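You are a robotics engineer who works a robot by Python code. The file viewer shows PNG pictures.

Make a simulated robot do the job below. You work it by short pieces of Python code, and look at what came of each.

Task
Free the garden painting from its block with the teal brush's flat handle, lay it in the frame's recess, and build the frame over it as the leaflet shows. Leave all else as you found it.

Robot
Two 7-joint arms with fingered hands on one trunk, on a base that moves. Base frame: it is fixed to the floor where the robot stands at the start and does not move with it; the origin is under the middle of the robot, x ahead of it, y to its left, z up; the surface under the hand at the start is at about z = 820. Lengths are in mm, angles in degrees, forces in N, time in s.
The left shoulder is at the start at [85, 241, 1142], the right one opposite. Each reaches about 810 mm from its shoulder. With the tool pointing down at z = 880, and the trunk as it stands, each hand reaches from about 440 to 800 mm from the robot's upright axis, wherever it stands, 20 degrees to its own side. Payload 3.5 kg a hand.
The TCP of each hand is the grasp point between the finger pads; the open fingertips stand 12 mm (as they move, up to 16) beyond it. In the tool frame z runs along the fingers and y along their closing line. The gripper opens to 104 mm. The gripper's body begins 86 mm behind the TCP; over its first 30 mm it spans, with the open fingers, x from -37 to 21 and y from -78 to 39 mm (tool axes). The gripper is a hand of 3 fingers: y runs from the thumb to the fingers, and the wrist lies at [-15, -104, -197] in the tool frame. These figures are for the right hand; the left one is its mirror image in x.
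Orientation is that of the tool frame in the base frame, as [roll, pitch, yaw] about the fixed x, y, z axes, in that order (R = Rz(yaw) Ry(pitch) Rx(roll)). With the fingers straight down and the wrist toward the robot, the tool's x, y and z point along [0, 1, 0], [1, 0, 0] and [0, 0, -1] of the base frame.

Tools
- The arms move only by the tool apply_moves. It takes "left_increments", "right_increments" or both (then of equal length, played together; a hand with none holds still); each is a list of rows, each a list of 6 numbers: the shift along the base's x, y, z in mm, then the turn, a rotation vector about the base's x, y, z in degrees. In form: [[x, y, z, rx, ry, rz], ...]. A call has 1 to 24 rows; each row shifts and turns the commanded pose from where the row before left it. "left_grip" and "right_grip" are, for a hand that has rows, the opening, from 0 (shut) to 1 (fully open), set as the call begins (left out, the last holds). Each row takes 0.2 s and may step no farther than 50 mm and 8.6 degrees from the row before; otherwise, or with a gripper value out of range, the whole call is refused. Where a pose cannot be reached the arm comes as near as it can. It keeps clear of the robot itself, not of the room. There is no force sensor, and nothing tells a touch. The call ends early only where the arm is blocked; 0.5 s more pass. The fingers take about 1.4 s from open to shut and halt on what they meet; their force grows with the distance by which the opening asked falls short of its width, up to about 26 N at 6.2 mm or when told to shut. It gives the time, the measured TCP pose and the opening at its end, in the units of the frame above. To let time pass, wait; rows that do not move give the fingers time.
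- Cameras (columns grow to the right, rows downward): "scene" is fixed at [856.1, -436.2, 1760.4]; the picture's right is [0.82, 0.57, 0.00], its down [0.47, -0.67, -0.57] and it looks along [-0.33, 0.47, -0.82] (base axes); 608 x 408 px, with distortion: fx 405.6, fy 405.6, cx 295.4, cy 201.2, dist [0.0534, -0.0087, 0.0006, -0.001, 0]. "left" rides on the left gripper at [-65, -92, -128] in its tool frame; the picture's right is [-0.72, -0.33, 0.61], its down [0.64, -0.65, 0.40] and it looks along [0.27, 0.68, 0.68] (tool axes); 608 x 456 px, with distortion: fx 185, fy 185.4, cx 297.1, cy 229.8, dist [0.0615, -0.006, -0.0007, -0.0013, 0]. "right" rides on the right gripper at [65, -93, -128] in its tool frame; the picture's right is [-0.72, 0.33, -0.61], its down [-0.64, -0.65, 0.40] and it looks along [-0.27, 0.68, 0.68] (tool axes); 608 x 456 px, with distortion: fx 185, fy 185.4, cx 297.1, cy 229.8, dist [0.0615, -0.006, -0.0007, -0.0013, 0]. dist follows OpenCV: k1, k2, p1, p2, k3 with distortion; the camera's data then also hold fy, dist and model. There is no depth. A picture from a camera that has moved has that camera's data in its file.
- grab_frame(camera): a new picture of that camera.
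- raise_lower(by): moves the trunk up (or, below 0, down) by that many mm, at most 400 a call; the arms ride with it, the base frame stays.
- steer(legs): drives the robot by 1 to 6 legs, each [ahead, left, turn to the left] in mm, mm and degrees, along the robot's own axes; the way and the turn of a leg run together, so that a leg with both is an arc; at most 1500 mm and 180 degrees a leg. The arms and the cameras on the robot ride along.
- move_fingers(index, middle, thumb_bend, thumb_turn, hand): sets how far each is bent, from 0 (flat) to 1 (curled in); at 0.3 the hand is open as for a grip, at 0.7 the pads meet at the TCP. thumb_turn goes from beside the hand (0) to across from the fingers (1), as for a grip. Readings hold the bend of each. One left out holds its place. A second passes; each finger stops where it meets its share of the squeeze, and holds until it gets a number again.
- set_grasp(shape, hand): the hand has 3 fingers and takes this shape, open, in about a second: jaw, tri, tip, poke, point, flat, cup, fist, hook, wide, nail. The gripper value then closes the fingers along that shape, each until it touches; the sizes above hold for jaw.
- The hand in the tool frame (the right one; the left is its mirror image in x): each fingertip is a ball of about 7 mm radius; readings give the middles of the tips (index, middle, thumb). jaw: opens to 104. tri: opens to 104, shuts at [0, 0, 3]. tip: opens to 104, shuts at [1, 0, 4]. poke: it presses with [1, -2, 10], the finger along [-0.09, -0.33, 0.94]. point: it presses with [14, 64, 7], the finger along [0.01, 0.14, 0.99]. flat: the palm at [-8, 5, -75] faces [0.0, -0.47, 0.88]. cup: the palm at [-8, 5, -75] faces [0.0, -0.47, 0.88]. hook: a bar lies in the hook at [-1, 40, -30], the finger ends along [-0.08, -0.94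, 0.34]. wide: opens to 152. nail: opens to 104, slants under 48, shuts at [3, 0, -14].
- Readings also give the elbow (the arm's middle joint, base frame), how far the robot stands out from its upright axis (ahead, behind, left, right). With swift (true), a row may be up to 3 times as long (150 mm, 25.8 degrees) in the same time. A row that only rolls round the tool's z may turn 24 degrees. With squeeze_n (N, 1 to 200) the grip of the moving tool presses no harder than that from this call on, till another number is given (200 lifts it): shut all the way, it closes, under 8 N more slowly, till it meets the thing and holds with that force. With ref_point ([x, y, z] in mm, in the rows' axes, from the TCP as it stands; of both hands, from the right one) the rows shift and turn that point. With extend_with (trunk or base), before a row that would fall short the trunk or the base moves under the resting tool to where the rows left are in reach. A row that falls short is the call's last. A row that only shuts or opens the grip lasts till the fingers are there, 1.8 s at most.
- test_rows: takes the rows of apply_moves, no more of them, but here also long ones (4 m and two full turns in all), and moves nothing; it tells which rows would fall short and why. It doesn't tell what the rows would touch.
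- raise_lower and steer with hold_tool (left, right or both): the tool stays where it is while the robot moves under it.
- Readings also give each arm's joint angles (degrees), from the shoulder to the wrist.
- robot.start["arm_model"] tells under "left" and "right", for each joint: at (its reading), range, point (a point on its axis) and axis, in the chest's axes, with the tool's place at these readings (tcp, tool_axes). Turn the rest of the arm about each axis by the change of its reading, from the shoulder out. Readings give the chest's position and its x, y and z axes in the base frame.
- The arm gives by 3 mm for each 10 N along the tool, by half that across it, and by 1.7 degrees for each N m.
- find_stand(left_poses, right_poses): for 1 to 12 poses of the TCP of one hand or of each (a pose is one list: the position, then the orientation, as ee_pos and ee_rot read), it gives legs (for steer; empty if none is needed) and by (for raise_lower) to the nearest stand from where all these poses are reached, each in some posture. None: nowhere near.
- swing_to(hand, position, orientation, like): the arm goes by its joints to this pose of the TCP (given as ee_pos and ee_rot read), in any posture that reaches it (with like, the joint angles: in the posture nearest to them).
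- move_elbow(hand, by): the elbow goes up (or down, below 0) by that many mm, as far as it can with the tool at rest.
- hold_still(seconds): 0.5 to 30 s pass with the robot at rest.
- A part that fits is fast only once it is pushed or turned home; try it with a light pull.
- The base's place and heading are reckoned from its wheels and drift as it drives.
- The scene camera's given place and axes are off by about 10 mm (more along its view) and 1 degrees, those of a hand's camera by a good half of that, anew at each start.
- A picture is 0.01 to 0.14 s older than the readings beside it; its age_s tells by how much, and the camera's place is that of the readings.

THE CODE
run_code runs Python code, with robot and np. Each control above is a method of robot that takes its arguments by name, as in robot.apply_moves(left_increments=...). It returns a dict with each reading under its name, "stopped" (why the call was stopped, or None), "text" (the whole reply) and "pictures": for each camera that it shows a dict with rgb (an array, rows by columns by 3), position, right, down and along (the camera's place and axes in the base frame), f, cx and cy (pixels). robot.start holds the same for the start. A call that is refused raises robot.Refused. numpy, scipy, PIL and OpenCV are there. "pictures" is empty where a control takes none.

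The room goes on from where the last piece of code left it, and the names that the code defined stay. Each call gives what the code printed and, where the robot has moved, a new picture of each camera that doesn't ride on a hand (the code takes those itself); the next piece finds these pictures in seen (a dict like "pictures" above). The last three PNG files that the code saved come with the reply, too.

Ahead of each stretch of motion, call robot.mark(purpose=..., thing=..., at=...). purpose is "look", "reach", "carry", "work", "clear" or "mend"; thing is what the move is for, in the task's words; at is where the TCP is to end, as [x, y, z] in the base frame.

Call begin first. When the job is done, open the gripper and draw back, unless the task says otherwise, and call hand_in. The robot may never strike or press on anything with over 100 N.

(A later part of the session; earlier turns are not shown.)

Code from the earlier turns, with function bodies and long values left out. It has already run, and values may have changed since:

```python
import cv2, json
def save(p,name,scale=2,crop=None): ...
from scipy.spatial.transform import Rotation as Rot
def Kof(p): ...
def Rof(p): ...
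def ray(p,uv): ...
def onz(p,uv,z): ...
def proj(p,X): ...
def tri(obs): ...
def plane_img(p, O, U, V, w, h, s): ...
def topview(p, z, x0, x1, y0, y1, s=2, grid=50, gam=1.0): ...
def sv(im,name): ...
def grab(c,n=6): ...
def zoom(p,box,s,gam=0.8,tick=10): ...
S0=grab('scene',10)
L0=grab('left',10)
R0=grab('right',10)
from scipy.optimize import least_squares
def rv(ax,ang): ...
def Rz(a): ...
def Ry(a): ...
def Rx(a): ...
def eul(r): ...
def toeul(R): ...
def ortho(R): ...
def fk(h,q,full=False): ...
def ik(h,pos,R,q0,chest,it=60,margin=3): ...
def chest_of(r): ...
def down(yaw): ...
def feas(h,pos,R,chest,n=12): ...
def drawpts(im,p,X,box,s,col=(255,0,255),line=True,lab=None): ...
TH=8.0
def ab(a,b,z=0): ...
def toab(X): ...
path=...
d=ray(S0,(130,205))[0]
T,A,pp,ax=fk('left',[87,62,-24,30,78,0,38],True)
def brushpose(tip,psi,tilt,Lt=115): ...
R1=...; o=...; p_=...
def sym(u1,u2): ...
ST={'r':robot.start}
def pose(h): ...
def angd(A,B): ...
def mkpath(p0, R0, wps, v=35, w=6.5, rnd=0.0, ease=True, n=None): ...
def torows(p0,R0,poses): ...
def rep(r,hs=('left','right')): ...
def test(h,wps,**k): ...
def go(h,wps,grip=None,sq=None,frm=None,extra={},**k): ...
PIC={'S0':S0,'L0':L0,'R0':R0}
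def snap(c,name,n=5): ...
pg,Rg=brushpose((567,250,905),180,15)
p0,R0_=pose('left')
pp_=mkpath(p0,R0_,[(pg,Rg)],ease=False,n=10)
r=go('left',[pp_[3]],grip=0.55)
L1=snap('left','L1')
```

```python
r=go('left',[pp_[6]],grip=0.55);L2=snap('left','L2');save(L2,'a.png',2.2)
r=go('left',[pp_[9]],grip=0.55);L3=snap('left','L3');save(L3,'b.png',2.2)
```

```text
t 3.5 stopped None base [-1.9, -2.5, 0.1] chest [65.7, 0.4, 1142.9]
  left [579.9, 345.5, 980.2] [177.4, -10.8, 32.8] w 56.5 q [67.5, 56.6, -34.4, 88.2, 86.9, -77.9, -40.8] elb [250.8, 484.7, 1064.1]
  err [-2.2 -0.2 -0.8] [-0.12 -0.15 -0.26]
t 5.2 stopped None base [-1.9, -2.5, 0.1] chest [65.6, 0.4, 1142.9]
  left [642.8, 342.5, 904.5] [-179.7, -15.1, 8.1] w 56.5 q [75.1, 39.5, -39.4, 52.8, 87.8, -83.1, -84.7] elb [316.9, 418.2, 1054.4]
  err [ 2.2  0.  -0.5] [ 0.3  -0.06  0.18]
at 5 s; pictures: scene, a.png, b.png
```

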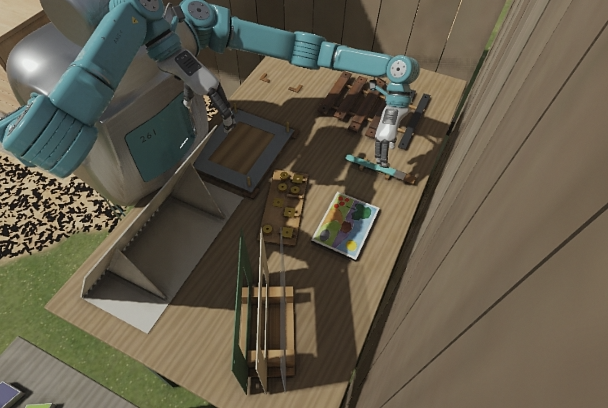

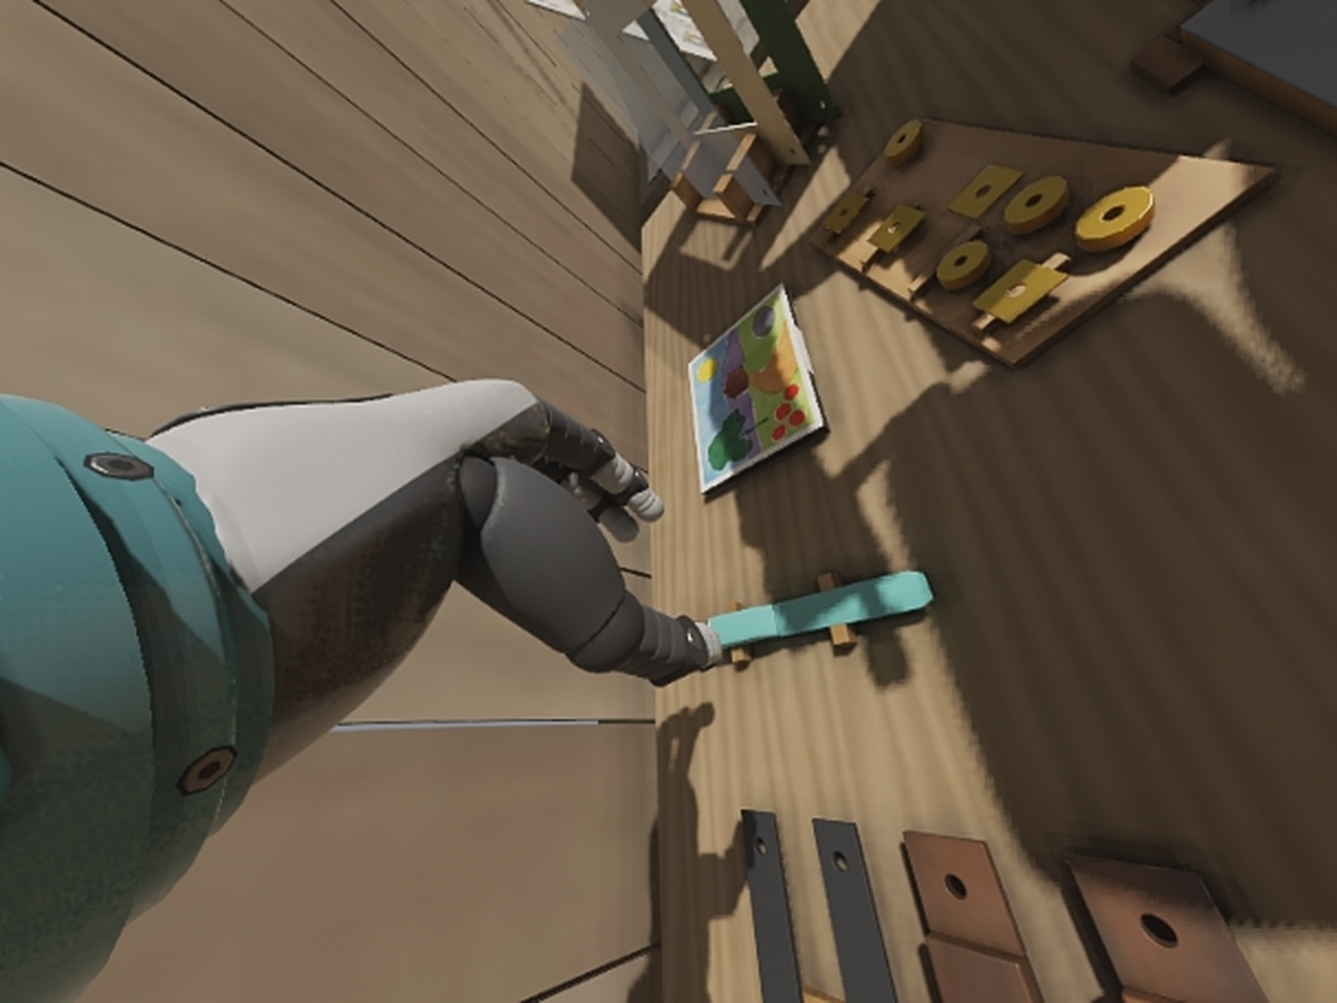

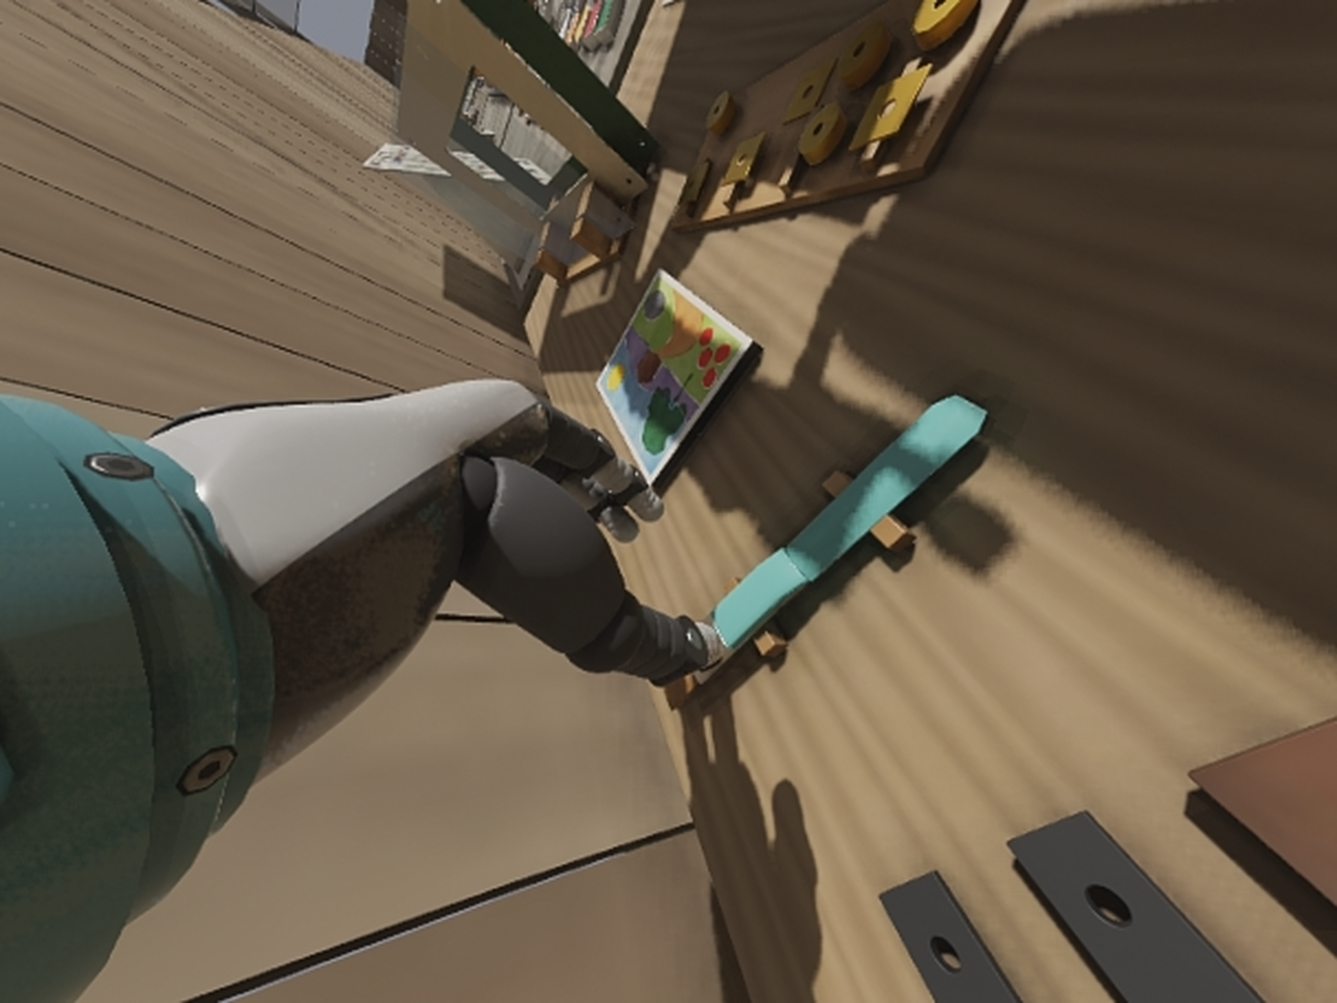

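```python
for k in ['L1','L2','L3']:
    p=PIC[k];T,A=p['tcp'];print(k,np.round(A.T@(p['position']-T),2),np.round(Rof(p)@A,4).tolist())
p=PIC['L0'];T,A=p['tcp'];print(np.round(A.T@(p['position']-T),2),np.round(Rof(p)@A,4).tolist())
def tview(p,z,a0,a1,b0,b1,s=3,grid=20,gam=0.8,mark=True):
    # table-aligned top view: up=+a, left=+b
    im=plane_img(p,ab(a1,b1,z),ab(0,-1),ab(-1,0),b1-b0,a1-a0,s)
    im=np.ascontiguousarray((255*(im/255.)**gam).astype(np.uint8))
    if grid:
        for x in np.arange(np.ceil(a0/grid)*grid,a1+.1,grid):
            r=int(round((a1-x)*s));cv2.line(im,(0,r),(6,r),(255,0,0),1);cv2.putText(im,str(int(x)),(8,r+4),0,0.38,(255,255,0),1)
            if mark:
              for y in np.arange(np.ceil(b0/grid)*grid,b1+.1,grid):
                c=int(round((b1-y)*s));cv2.drawMarker(im,(c,r),(255,0,0),cv2.MARKER_CROSS,3,1)
        for y in np.arange(np.ceil(b0/grid)*grid,b1+.1,grid):
            c=int(round((b1-y)*s));cv2.putText(im,str(int(y)),(c-10,12),0,0.38,(255,255,0),1)
    return im
def mosaic(ims,nc):
    h=max(i.shape[0] for i in ims)+4;w=max(i.shape[1] for i in ims)+4;nr=int(np.ceil(len(ims)/nc))
    M=np.zeros((nr*h,nc*w,3),np.uint8)
    for k,i in enumerate(ims): M[k//nc*h:k//nc*h+i.shape[0],k%nc*w:k%nc*w+i.shape[1]]=i
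    return M
sv(mosaic([tview(PIC[k],835,380,790,-140,300,1.7) for k in ['L0','L1','L2','L3']],2),'a.png')
sv(zoom(L3,(290,160,470,330),7),'b.png')
sv(zoom(L3,(260,110,360,230),9),'c.png')
```

```text
L1 [ -64.56  -91.22 -128.87] [[-0.7182, -0.3257, 0.6147], [0.6416, -0.6518, 0.4043], [0.2689, 0.6849, 0.6772]]
L2 [ -63.58  -90.88 -129.59] [[-0.7184, -0.3261, 0.6145], [0.6413, -0.6525, 0.4036], [0.2693, 0.6841, 0.6778]]
L3 [ -64.67  -92.25 -129.35] [[-0.7203, -0.3258, 0.6125], [0.6398, -0.6536, 0.4046], [0.2683, 0.6832, 0.6791]]
[ -66.54  -92.69 -129.96] [[-0.7185, -0.3277, 0.6134], [0.6419, -0.652, 0.4035], [0.2678, 0.6837, 0.6789]]
at 5 s; pictures: a.png, b.png, c.png
```

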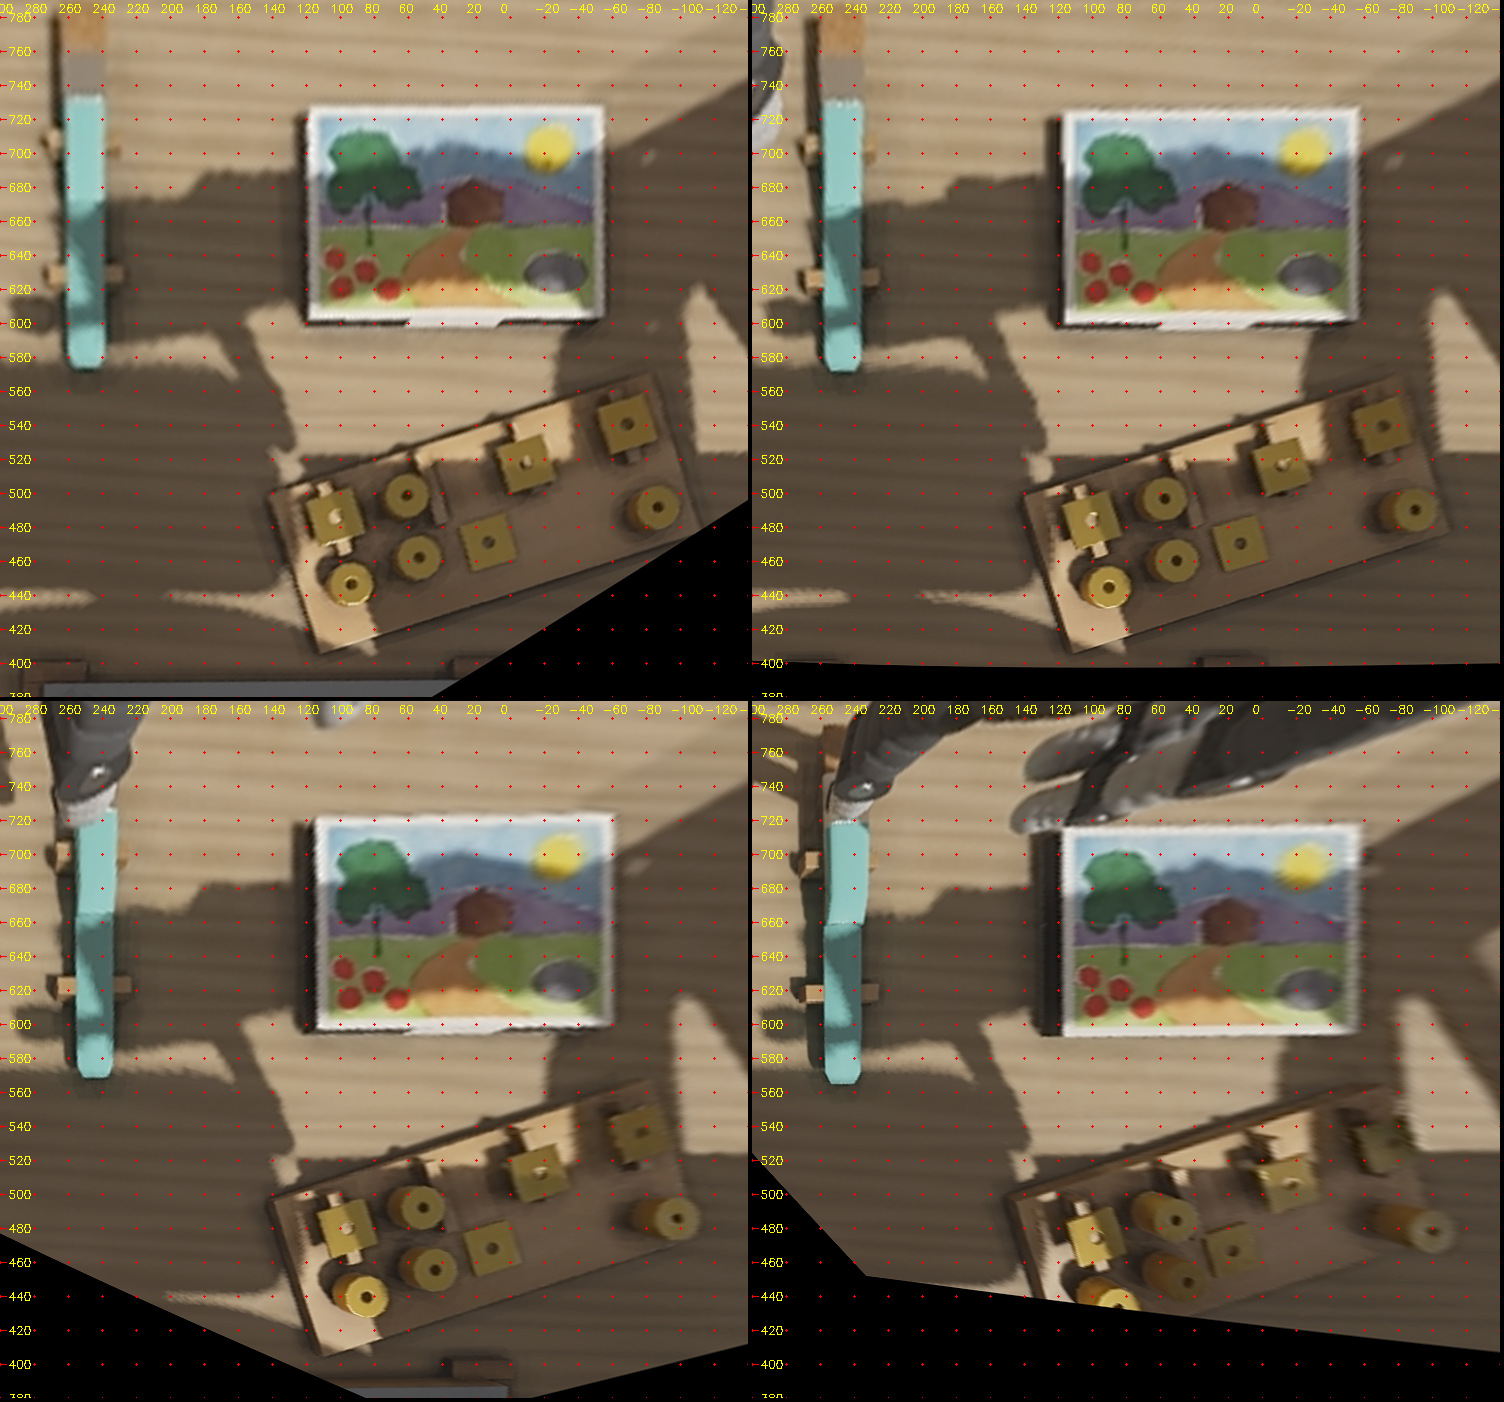

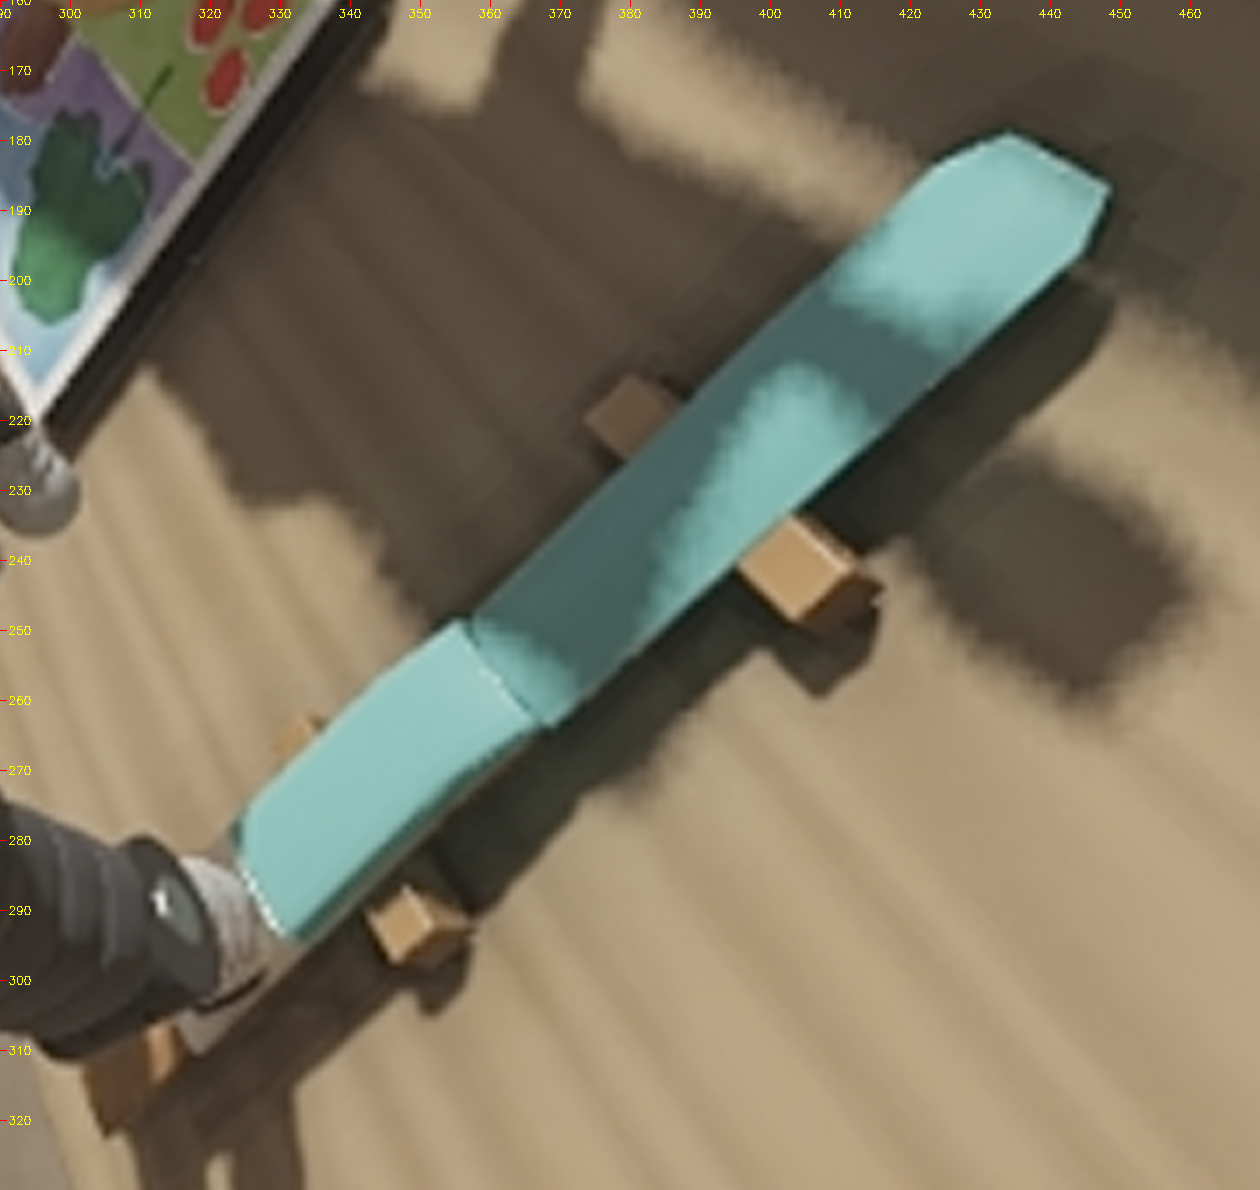

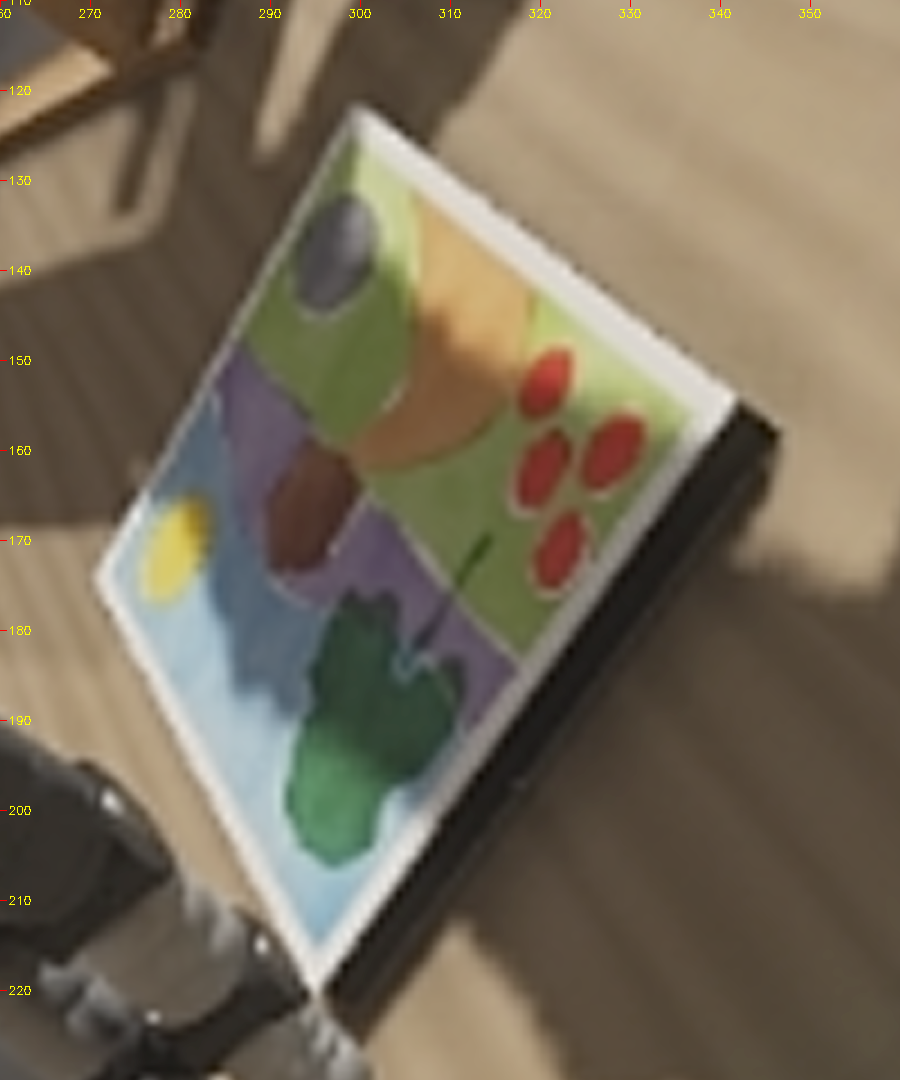

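```python
from scipy import ndimage as ndi
def patch(p,c,hw,s):
    return plane_img(p,ab(c[0]+hw,c[1]+hw,c[2]),ab(0,-1),ab(-1,0),2*hw,2*hw,s)
def circ_fit(p,c,rad,search=4,s=6,mode=None):
    # c=(a,b,z) guess; finds the circle of radius rad lying flat; returns (a,b,z), picture
    hw=rad+search+4;im=patch(p,c,hw,s);f=im.astype(np.float32)
    if mode=='red': f=(np.log(f[...,0]+8)-np.log(f[...,1]+8))[...,None]
    elif mode=='yel': f=(np.log(f[...,0]+f[...,1]+16)-np.log(f[...,2]+8))[...,None]
    else: f=np.log(f+8)
    f=ndi.gaussian_filter(f,(1.5,1.5,0))
    gy,gx=np.gradient(f,axis=(0,1))
    th=np.linspace(0,2*np.pi,48,endpoint=False);cs,sn=np.cos(th),np.sin(th)
    def sc(x,y,r):
        X=x[...,None]+r*s*cs;Y=y[...,None]+r*s*sn;tot=0
        for k in range(f.shape[2]):
            g=ndi.map_coordinates(gx[...,k],[Y,X],order=1)*cs+ndi.map_coordinates(gy[...,k],[Y,X],order=1)*sn
            tot=tot+g*g
        return (tot**0.3).mean(-1)
    g=np.arange(-search*s,search*s+1,1.5);X,Y=np.meshgrid(hw*s+g,hw*s+g);v=sc(X,Y,rad);i=np.unravel_index(v.argmax(),v.shape);x,y=X[i],Y[i]
    g=np.arange(-1.5,1.6,.25);X,Y=np.meshgrid(x+g,y+g);v=sc(X,Y,rad);i=np.unravel_index(v.argmax(),v.shape);x,y=X[i],Y[i]
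    im=np.ascontiguousarray((255*(im/255.)**0.6).astype(np.uint8))
    for t in th[::3]: cv2.circle(im,(int(round(x+rad*s*np.cos(t))),int(round(y+rad*s*np.sin(t)))),0,(0,255,255),1)
    cv2.drawMarker(im,(int(round(x)),int(round(y))),(255,0,255),cv2.MARKER_CROSS,5,1)
    return np.array([c[0]+hw-y/s,c[1]+hw-x/s,c[2]]),im
# guesses in the z=835 views: pixel coordinates in the mosaic
def m2ab(x,y,k): x-=752*(k%2);y-=701*(k//2);return (790-y/1.7,300-x/1.7,835)
G={'f1':(5.7,'red',[(335,259),(1090,262),(344,968),(1088,976)]),'f2':(6,'red',[(365,271),(1121,274),(374,981),(1120,989)]),
'f3':(6,'red',[(341,287),(1096,291),(350,998),(1096,1006)]),'f4':(6,'red',[(389,289),(1143,292),(397,999),(1143,1007)]),
'sun':(14,'yel',[(549,149),(1303,152),(557,857),(1303,866)]),
'P1':(3.7,None,[(335,517),(1092,520),(347,1227),(1095,1237)]),'P2':(3.7,None,[(488,542),(1240,544),(492,1248),(1234,1251)]),
'P3':(3.7,None,[(526,462),(1283,465),(541,1173),(1291,1183)]),'P4':(3.7,None,[(627,424),(1383,426),(641,1133),None]),
'N1':(3.3,None,[(352,584),(1109,588),(366,1297),None]),'N2':(3.3,None,[(419,557),(1177,561),(434,1270),(1187,1282)]),
'N3':(3.3,None,[(407,495),(1165,498),(423,1207),(1176,1220)]),'N4':(3.3,None,[(657,508),(1415,510),(677,1218),(1432,1229)])}
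OBS={}
ims=[]
for k,pn in enumerate(['L0','L1','L2','L3']):
    for nm,(rad,mode,gs) in G.items():
        if gs[k] is None: ims.append(np.zeros((10,10,3),np.uint8));continue
        c,im=circ_fit(PIC[pn],m2ab(*gs[k],k),rad,2,6,mode);OBS[(pn,nm)]=proj(PIC[pn],ab(*c))[0];ims.append(cv2.resize(im,(116,116)))
sv(mosaic(ims,13),'a.png')
sv(mosaic([tview(PIC[k],832,380,790,300,720,1.7) for k in ['L0','L1','L2','L3']],2),'b.png')
sv(mosaic([tview(PIC[k],835,380,790,-140,420,1.35) for k in ['R0','S0']]+[tview(PIC[k],835,100,510,-140,420,1.35) for k in ['R0','S0']],2),'c.png')
```

```text
at 5 s; pictures: a.png, b.png, c.png
```

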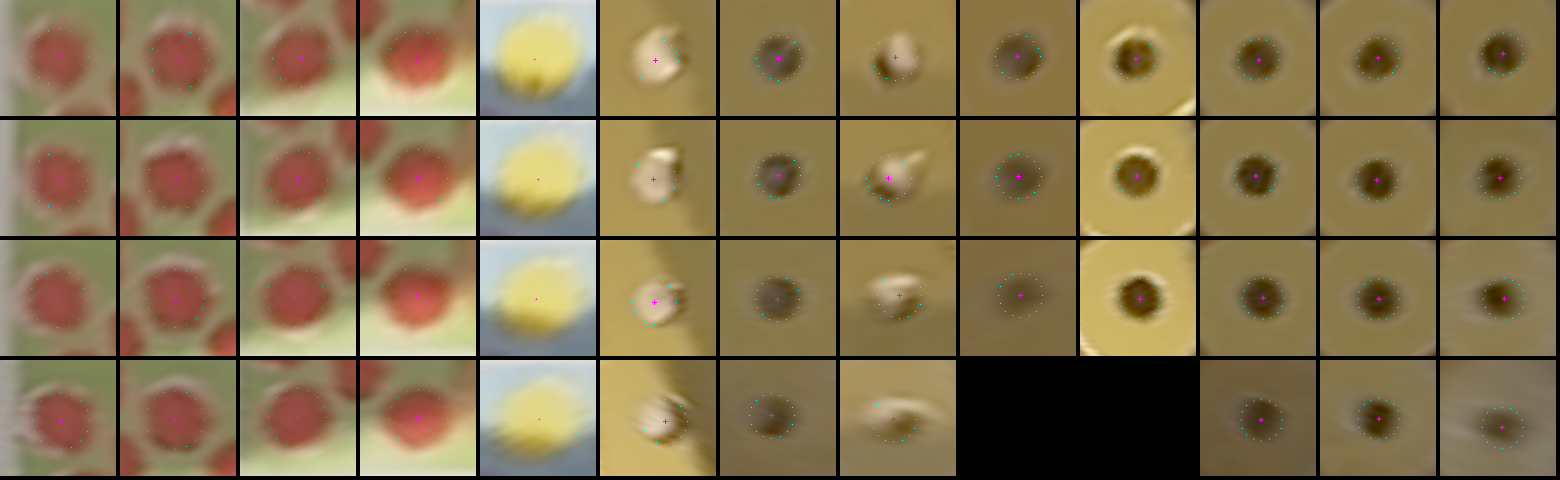

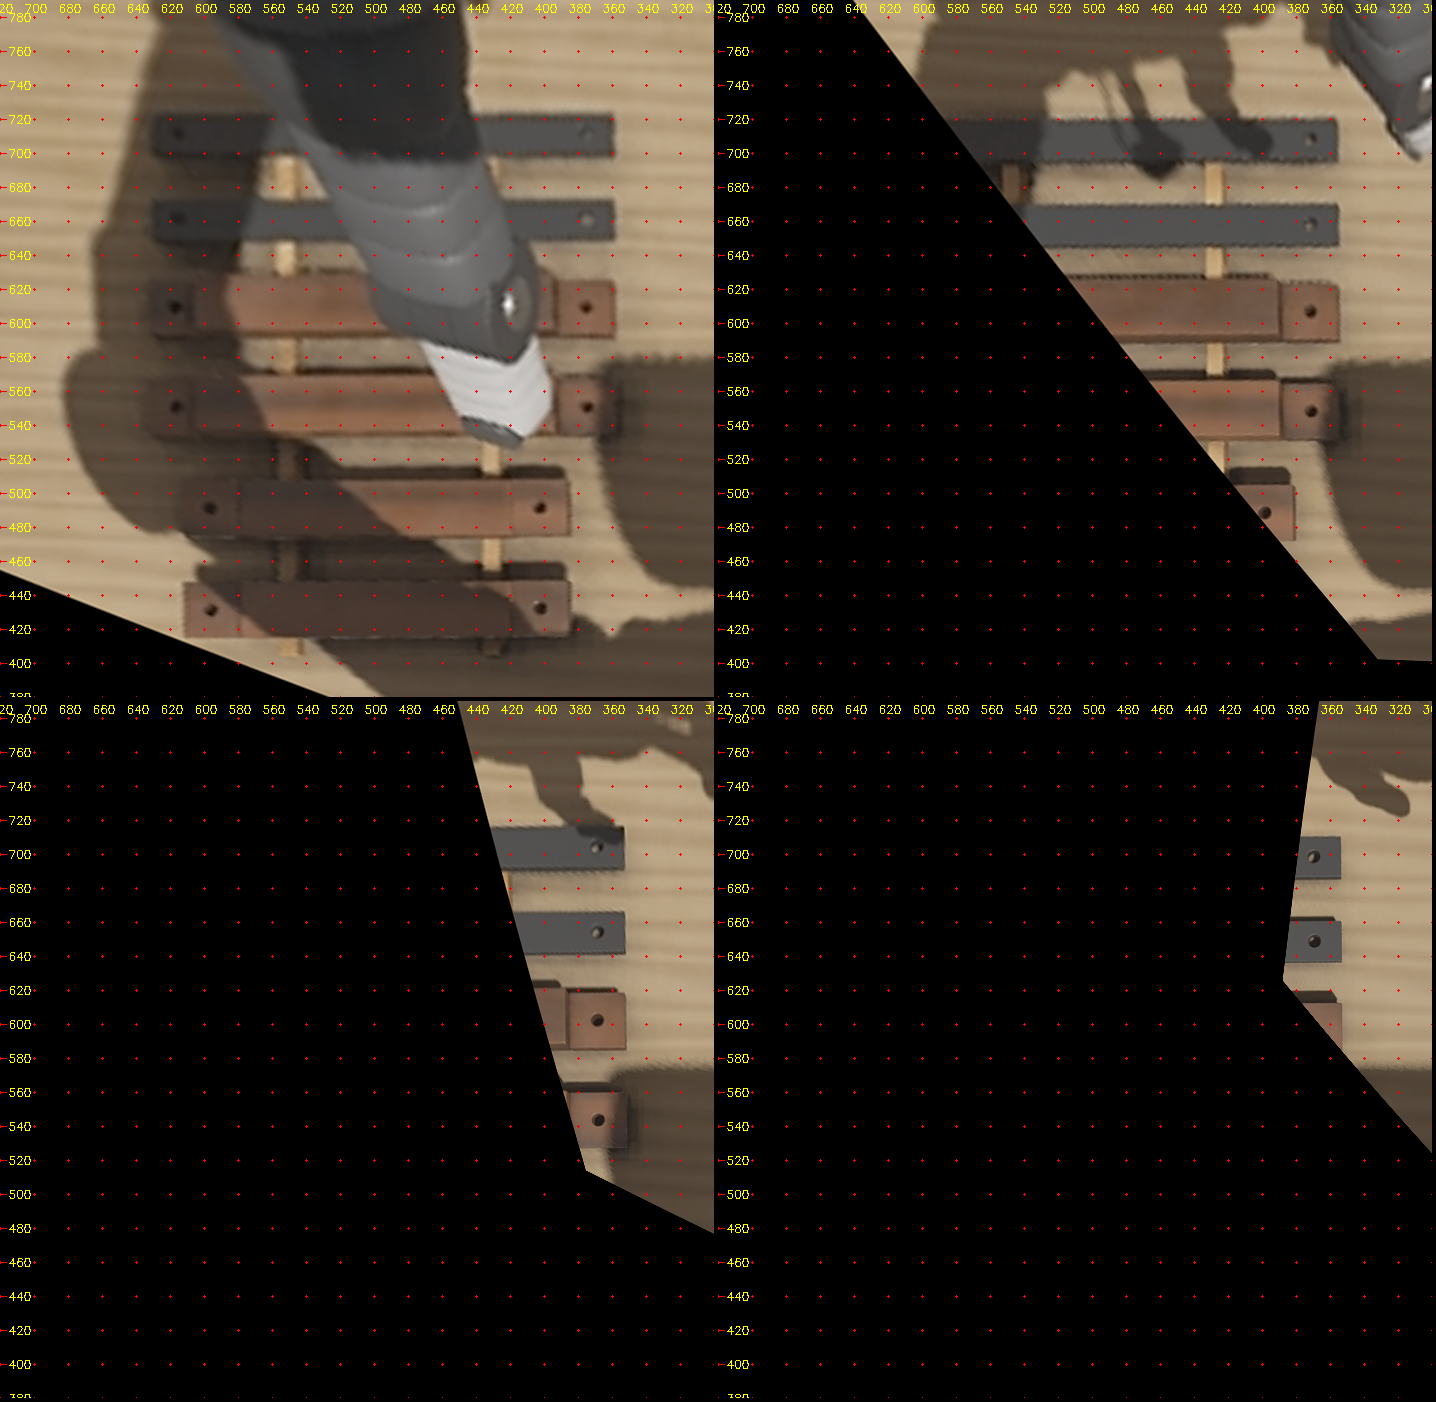

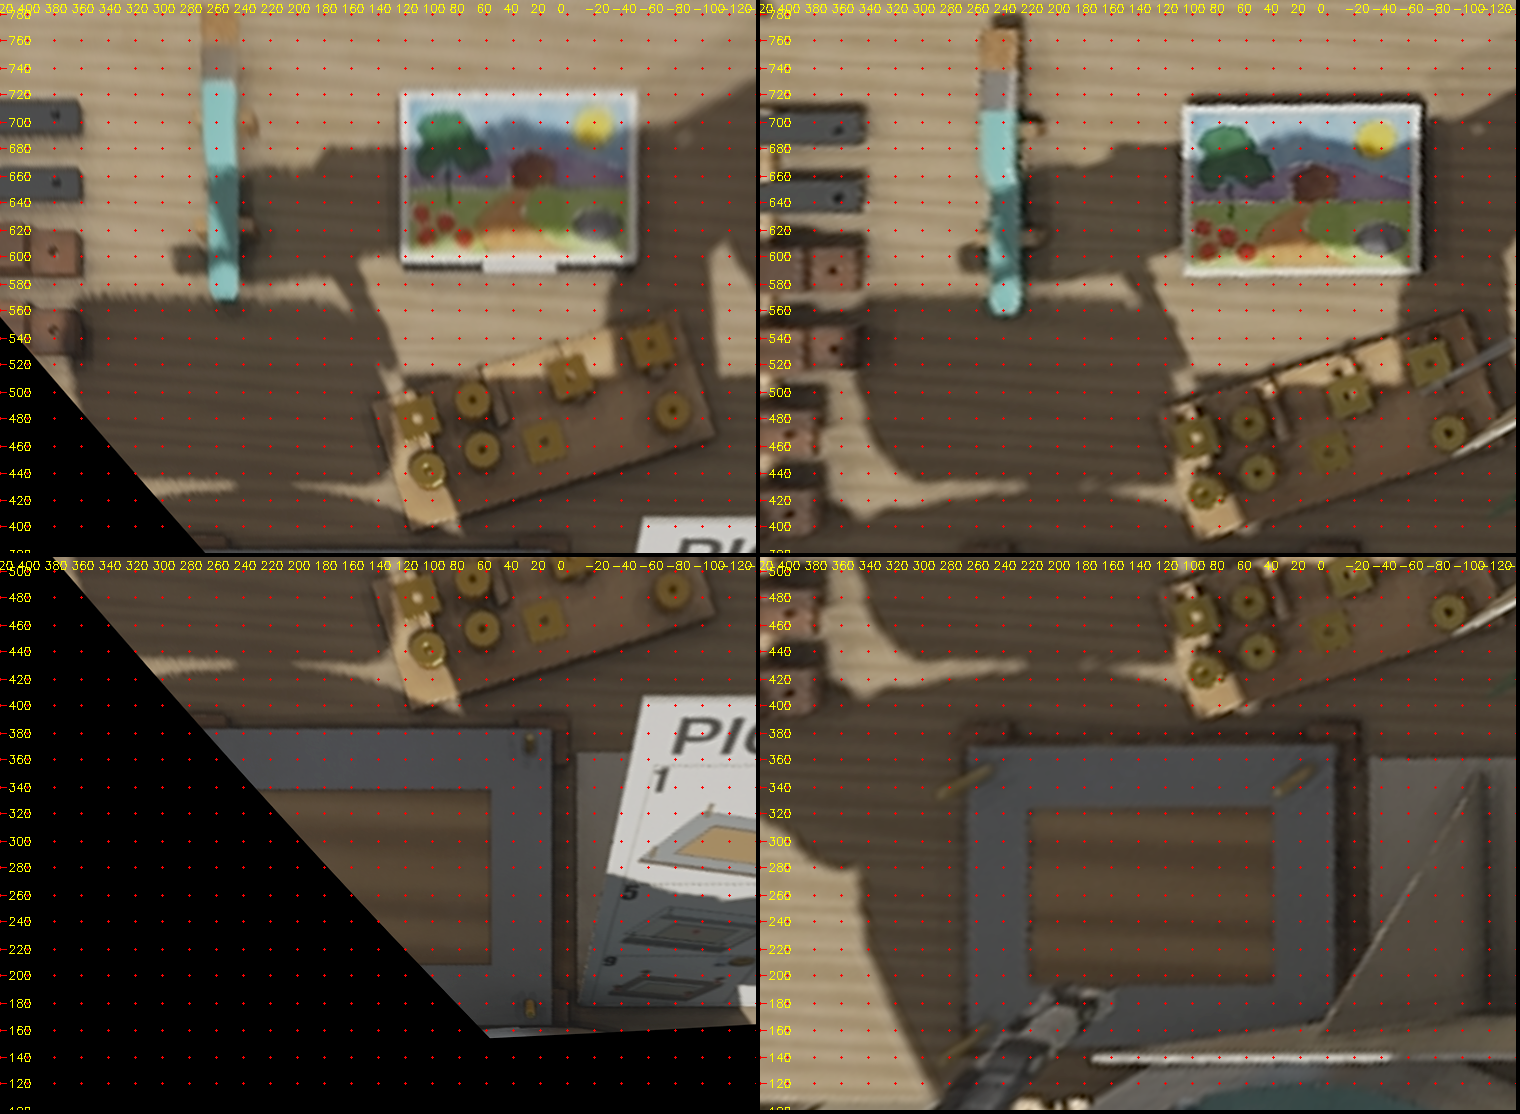

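```python
def addobs(pn,nm,c,rad,mode=None,search=2,p=None):
    p=PIC[pn] if p is None else p
    c,im=circ_fit(p,c,rad,search,6,mode);OBS[(pn,nm)]=proj(p,ab(*c))[0];return cv2.resize(im,(116,116))
def m2(x,y,k): x-=718*(k%2);y-=701*(k//2);return (790-y/1.7,720-x/1.7,832)
G2={'s2R':[(587,133),(1311,139),(597,847),(1314,857)],'s1R':[(587,219),(1311,224),(597,932),(1314,941)],'l2R':[(587,307),(1310,311),(597,1020),None],
'l1R':[(587,407),(1311,411),(598,1120),None],'h2R':[(540,508),(1265,512),None,None],'h1R':[(540,608),None,None,None]}
ims=[]
for k,pn in enumerate(['L0','L1','L2','L3']):
    for nm,gs in G2.items():
        if gs[k]: ims.append(addobs(pn,nm,m2(*gs[k],k),3.8))
def m3(x,y,k): x-=760*(k%2);return (790-y/1.35,420-x/1.35,835)
G3={'f1':[(421,214),(1202,228)],'f2':[(445,224),(1229,238)],'f3':[(427,236),(1208,251)],'f4':[(464,238),(1247,252)],'sun':[(594,125),(1377,139)],
'P1':[(417,419),(1196,438)],'P2':[(544,441),(1329,453)],'P4':[(651,344),(1429,364)],'N1':[(427,469),(1205,493)],'N2':[(482,449),(1257,473)],'N3':[(472,399),(1248,423)],'N4':[(673,410),(1448,433)],
's2R':[(55,115),(838,130)],'s1R':[(56,182),(838,197)],'l2R':[(53,252),(832,270)],'l1R':[(53,330),(834,349)]}
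for k,pn in enumerate(['R0','S0']):
    for nm,gs in G3.items():
        rad,mode=(G[nm][0],G[nm][1]) if nm in G else (3.8,None)
        ims.append(addobs(pn,nm,m3(*gs[k],k),rad,mode))
sv(mosaic(ims,12),'a.png')
MOUNT={'left':np.zeros(6),'right':np.zeros(6),'scene':np.zeros(6)}
DV={}
def corr(p,m=None,dv=None):
    m=MOUNT[p['cam']] if m is None else m
    R=ortho(Rof(p)).T;q=dict(p);pos=p['position']+R@m[:3];R=R@Rot.from_rotvec(np.radians(m[3:])).as_matrix()
    if dv is not None: pos=pos+dv[:3];R=Rot.from_rotvec(np.radians(dv[3:])).as_matrix()@R
    q['position']=pos;q['right'],q['down'],q['along']=R.T;return q
def C(n): return corr(PIC[n],None,DV.get(n))
PTS={}
TOOLOBS=[]  # (picture, point in tool frame, uv)
def ba(views=None,sp=0.5,sr=0.1,verbose=True,extra=None):
    obs=[(k,v) for k,v in OBS.items() if views is None or k[0] in views]
    cnt={}
    for (pn,nm),v in obs: cnt[nm]=cnt.get(nm,0)+1
    obs=[o for o in obs if cnt[o[0][1]]>=2]
    names=sorted({k[1] for k,v in obs});vs=sorted({k[0] for k,v in obs});cams=['left','right','scene']
    X0=[tri([(C(k[0]),v) for k,v in obs if k[1]==nm])[0] for nm in names]
    x0=np.r_[np.concatenate([MOUNT[c] for c in cams]),np.concatenate([DV.get(v,np.zeros(6)) for v in vs]),np.ravel(X0)]
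    idx={v:([names.index(k[1]) for k,u in obs if k[0]==v],np.array([u for k,u in obs if k[0]==v])) for v in vs}
    def un(x): return dict(zip(cams,x[:18].reshape(3,6))),dict(zip(vs,x[18:18+6*len(vs)].reshape(-1,6))),x[18+6*len(vs):].reshape(-1,3)
    def res(x):
        M,D,X=un(x);o=[]
        for v in vs:
            o.append(((proj(corr(PIC[v],M[PIC[v]['cam']],D[v]),X[idx[v][0]])-idx[v][1])/0.25).ravel())
        for v in vs: o.append(D[v]/(np.array([sp]*3+[sr]*3) if PIC[v]['cam']!='scene' else 0.01))
        for c in cams: o.append(M[c]/(np.array([4.]*3+[0.6]*3) if c!='scene' else np.array([10,10,20,1,1,1.])))
        for pn,Xt,uv in TOOLOBS:
            p=PIC[pn];T,A=tcp_from_cam(p);o.append((proj(corr(p,M[p['cam']]),T+A@Xt)[0]-uv)/0.7)
        if extra: o.append(extra(dict(zip(names,X))))
        return np.concatenate(o)
    s=least_squares(res,x0,loss='soft_l1',f_scale=2)
    M,D,X=un(s.x);MOUNT.update(M);DV.update(D);PTS.update(dict(zip(names,X)))
    cov=np.linalg.inv(s.jac.T@s.jac);sd=np.sqrt(np.diag(cov))
    if verbose:
        for i,c in enumerate(cams): print(c,np.round(M[c],2),'+-',np.round(sd[6*i:6*i+6],2))
        for v in vs:
            e=proj(C(v),X[idx[v][0]])-idx[v][1];print(v,np.round(D[v],2),'rms',np.round(np.sqrt((e**2).mean()),2),'max',np.round(np.abs(e).max(),2),names[idx[v][0][np.abs(e).max(1).argmax()]])
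        for i,n in enumerate(names): print(n,np.round(toab(X[i]),1),np.round(sd[18+6*len(vs)+3*i:][:3],1))
ba()
```

```text
left [ 0.24  8.14 -3.77  0.24  0.28  0.08] +- [2.22 1.63 2.58 0.25 0.16 0.26]
right [ 4.42  0.81  3.18 -0.15 -0.41 -0.26] +- [2.77 2.43 2.82 0.29 0.25 0.29]
scene [ 4.11 -2.33 13.2   0.08  0.58 -0.29] +- [6.   5.9  4.41 0.28 0.3  0.3 ]
L0 [ 0.33  0.28 -0.56  0.03 -0.04  0.09] rms 0.12 max 0.33 f3
L1 [-0.6  -0.34  1.2  -0.08  0.06  0.02] rms 0.12 max 0.4 s1R
L2 [-0.38  0.23 -0.17  0.08  0.03 -0.08] rms 0.11 max 0.26 P3
L3 [ 0.59 -0.13 -0.11 -0.02 -0.05 -0.03] rms 0.11 max 0.26 sun
R0 [ 0.04 -0.06  0.    0.    0.01  0.01] rms 0.11 max 0.33 sun
S0 [ 0.  0. -0.  0. -0. -0.] rms 0.11 max 0.27 f1
N1 [438.2  98.8 838.9] [1.2 1.4 3.4]
N2 [453.7  59.3 839.2] [1.2 1.3 3.4]
N3 [489.9  66.5 839.5] [1.2 1.2 3.4]
N4 [482.6 -80.  839.6] [1.6 1.4 3.4]
P1 [477.7 107.7 836.2] [1.1 1.2 3.4]
P2 [464.4  13.7 828.2] [1.3 1.3 3.4]
P3 [509.5  -3.7 837.2] [1.3 1.3 3.4]
P4 [532.5 -64.5 836. ] [1.6 1.3 3.4]
f1 [631.3 105.3 831.7] [1.2 1.1 3.4]
f2 [623.7  87.7 831.8] [1.2 1.1 3.4]
f3 [613.9 102.  832.1] [1.2 1.1 3.4]
f4 [613.3  73.9 831.9] [1.2 1.1 3.4]
h2R [482.  401.2 844.4] [1.9 2.7 6.8]
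l1R [542.9 377.2 834.2] [1.7 1.4 3.6]
l2R [600.5 377.  835.4] [1.8 1.4 3.7]
s1R [653.6 377.2 831.1] [1.9 1.4 3.7]
s2R [702.8 377.1 832.2] [2.  1.5 3.7]
sun [695.7 -21.1 831.8] [1.5 1.4 3.5]
at 5 s; pictures: a.png
```

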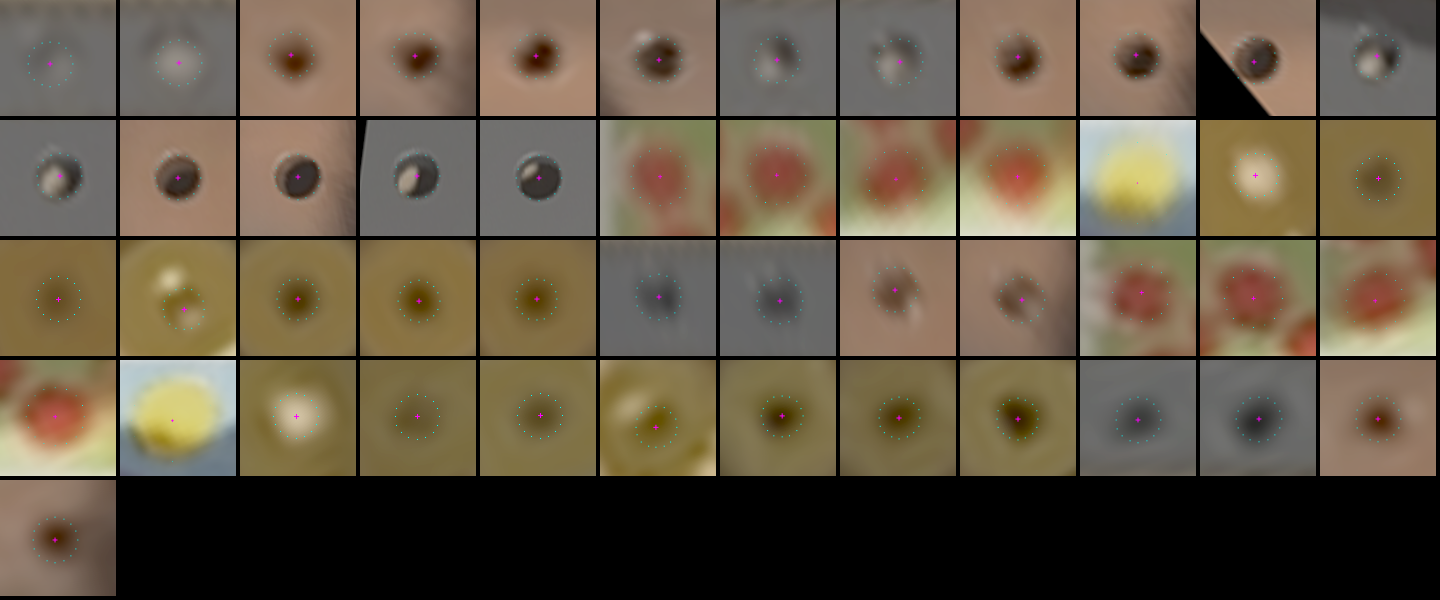

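```python
for k in ['L0','L1','L2','L3','R0']: print(k,PIC[k]['tips'])
# nominal mount in the tool frame (mean of the readings)
def mount_est(keys):
    t=np.mean([PIC[k]['tcp'][1].T@(PIC[k]['position']-PIC[k]['tcp'][0]) for k in keys],0);R=ortho(np.mean([Rof(PIC[k])@PIC[k]['tcp'][1] for k in keys],0));return t,R
tl_,Rl_=mount_est(['L0','L1','L2','L3']);tr_,Rr_=mount_est(['R0']);print(tl_,Rl_,tr_,Rr_)
NOM={'left':(np.array([-65,-92.2,-128.4]),Rl_),'right':(np.array([65,-92.6,-128.4]),np.diag([-1,1,1.])@Rl_@np.diag([-1,1,1.]))}
print(NOM['right'][1])
def tcp_from_cam(p):
    t,R=NOM[p['cam']];A=ortho(Rof(p)).T@R;return p['position']-A@t,A
def toolcam(p):
    # the corrected camera, expressed in the tool frame
    t,R=NOM[p['cam']];q=dict(p);q['position']=t;q['right'],q['down'],q['along']=R;return corr(q)
def ball(im,q,c,r,box,s,col=(255,0,255)):
    d=c-q['position'];d/=np.linalg.norm(d);u=np.cross(d,[0.3,0.2,0.9]);u/=np.linalg.norm(u);v=np.cross(d,u)
    th=np.linspace(0,2*np.pi,24,endpoint=False);X=c+r*(np.outer(np.cos(th),u)+np.outer(np.sin(th),v))
    for w in (proj(q,X)-box[:2])*s: cv2.circle(im,(int(round(w[0])),int(round(w[1]))),1,col,-1)
ims=[]
for k,box in [('L1',(265,195,345,320)),('L0',(260,195,350,345)),('R0',(245,195,335,365))]:
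    im=zoom(PIC[k],box,6,0.6)
    for t in PIC[k]['tips']: ball(im,toolcam(PIC[k]),np.array(t),7,np.array(box),6)
    ims.append(im)
sv(mosaic(ims,3),'a.png')
```

```text
L0 [[-5.8, 57.2, 2.8], [10.3, 58.6, 4.2], [-0.3, -58.7, 2.2]]
L1 [[-6.4, 35.1, 3.4], [11.1, 35.4, 4.0], [0.6, -36.2, 3.0]]
L2 [[-6.4, 35.1, 3.4], [11.1, 35.4, 4.0], [0.6, -36.2, 3.0]]
L3 [[-6.4, 35.1, 3.4], [11.1, 35.4, 4.0], [0.6, -36.2, 3.0]]
R0 [[5.9, 57.4, 2.9], [-10.9, 59.6, 4.4], [-0.5, -58.6, 2.3]]
[ -64.83625842  -91.7600203  -129.44161737] [[-0.71886423 -0.3263547   0.61378077]
 [ 0.64115751 -0.65244997  0.40401248]
 [ 0.26860988  0.68396026  0.67826771]] [  67.5226014   -92.9773595  -127.64481549] [[-0.71781216  0.3282958  -0.61397685]
 [-0.64209033 -0.65310706  0.40146131]
 [-0.26919455  0.6824024   0.67960375]]
[[-0.71886423  0.3263547  -0.61378077]
 [-0.64115751 -0.65244997  0.40401248]
 [-0.26860988  0.68396026  0.67826771]]
at 5 s; pictures: a.png
```

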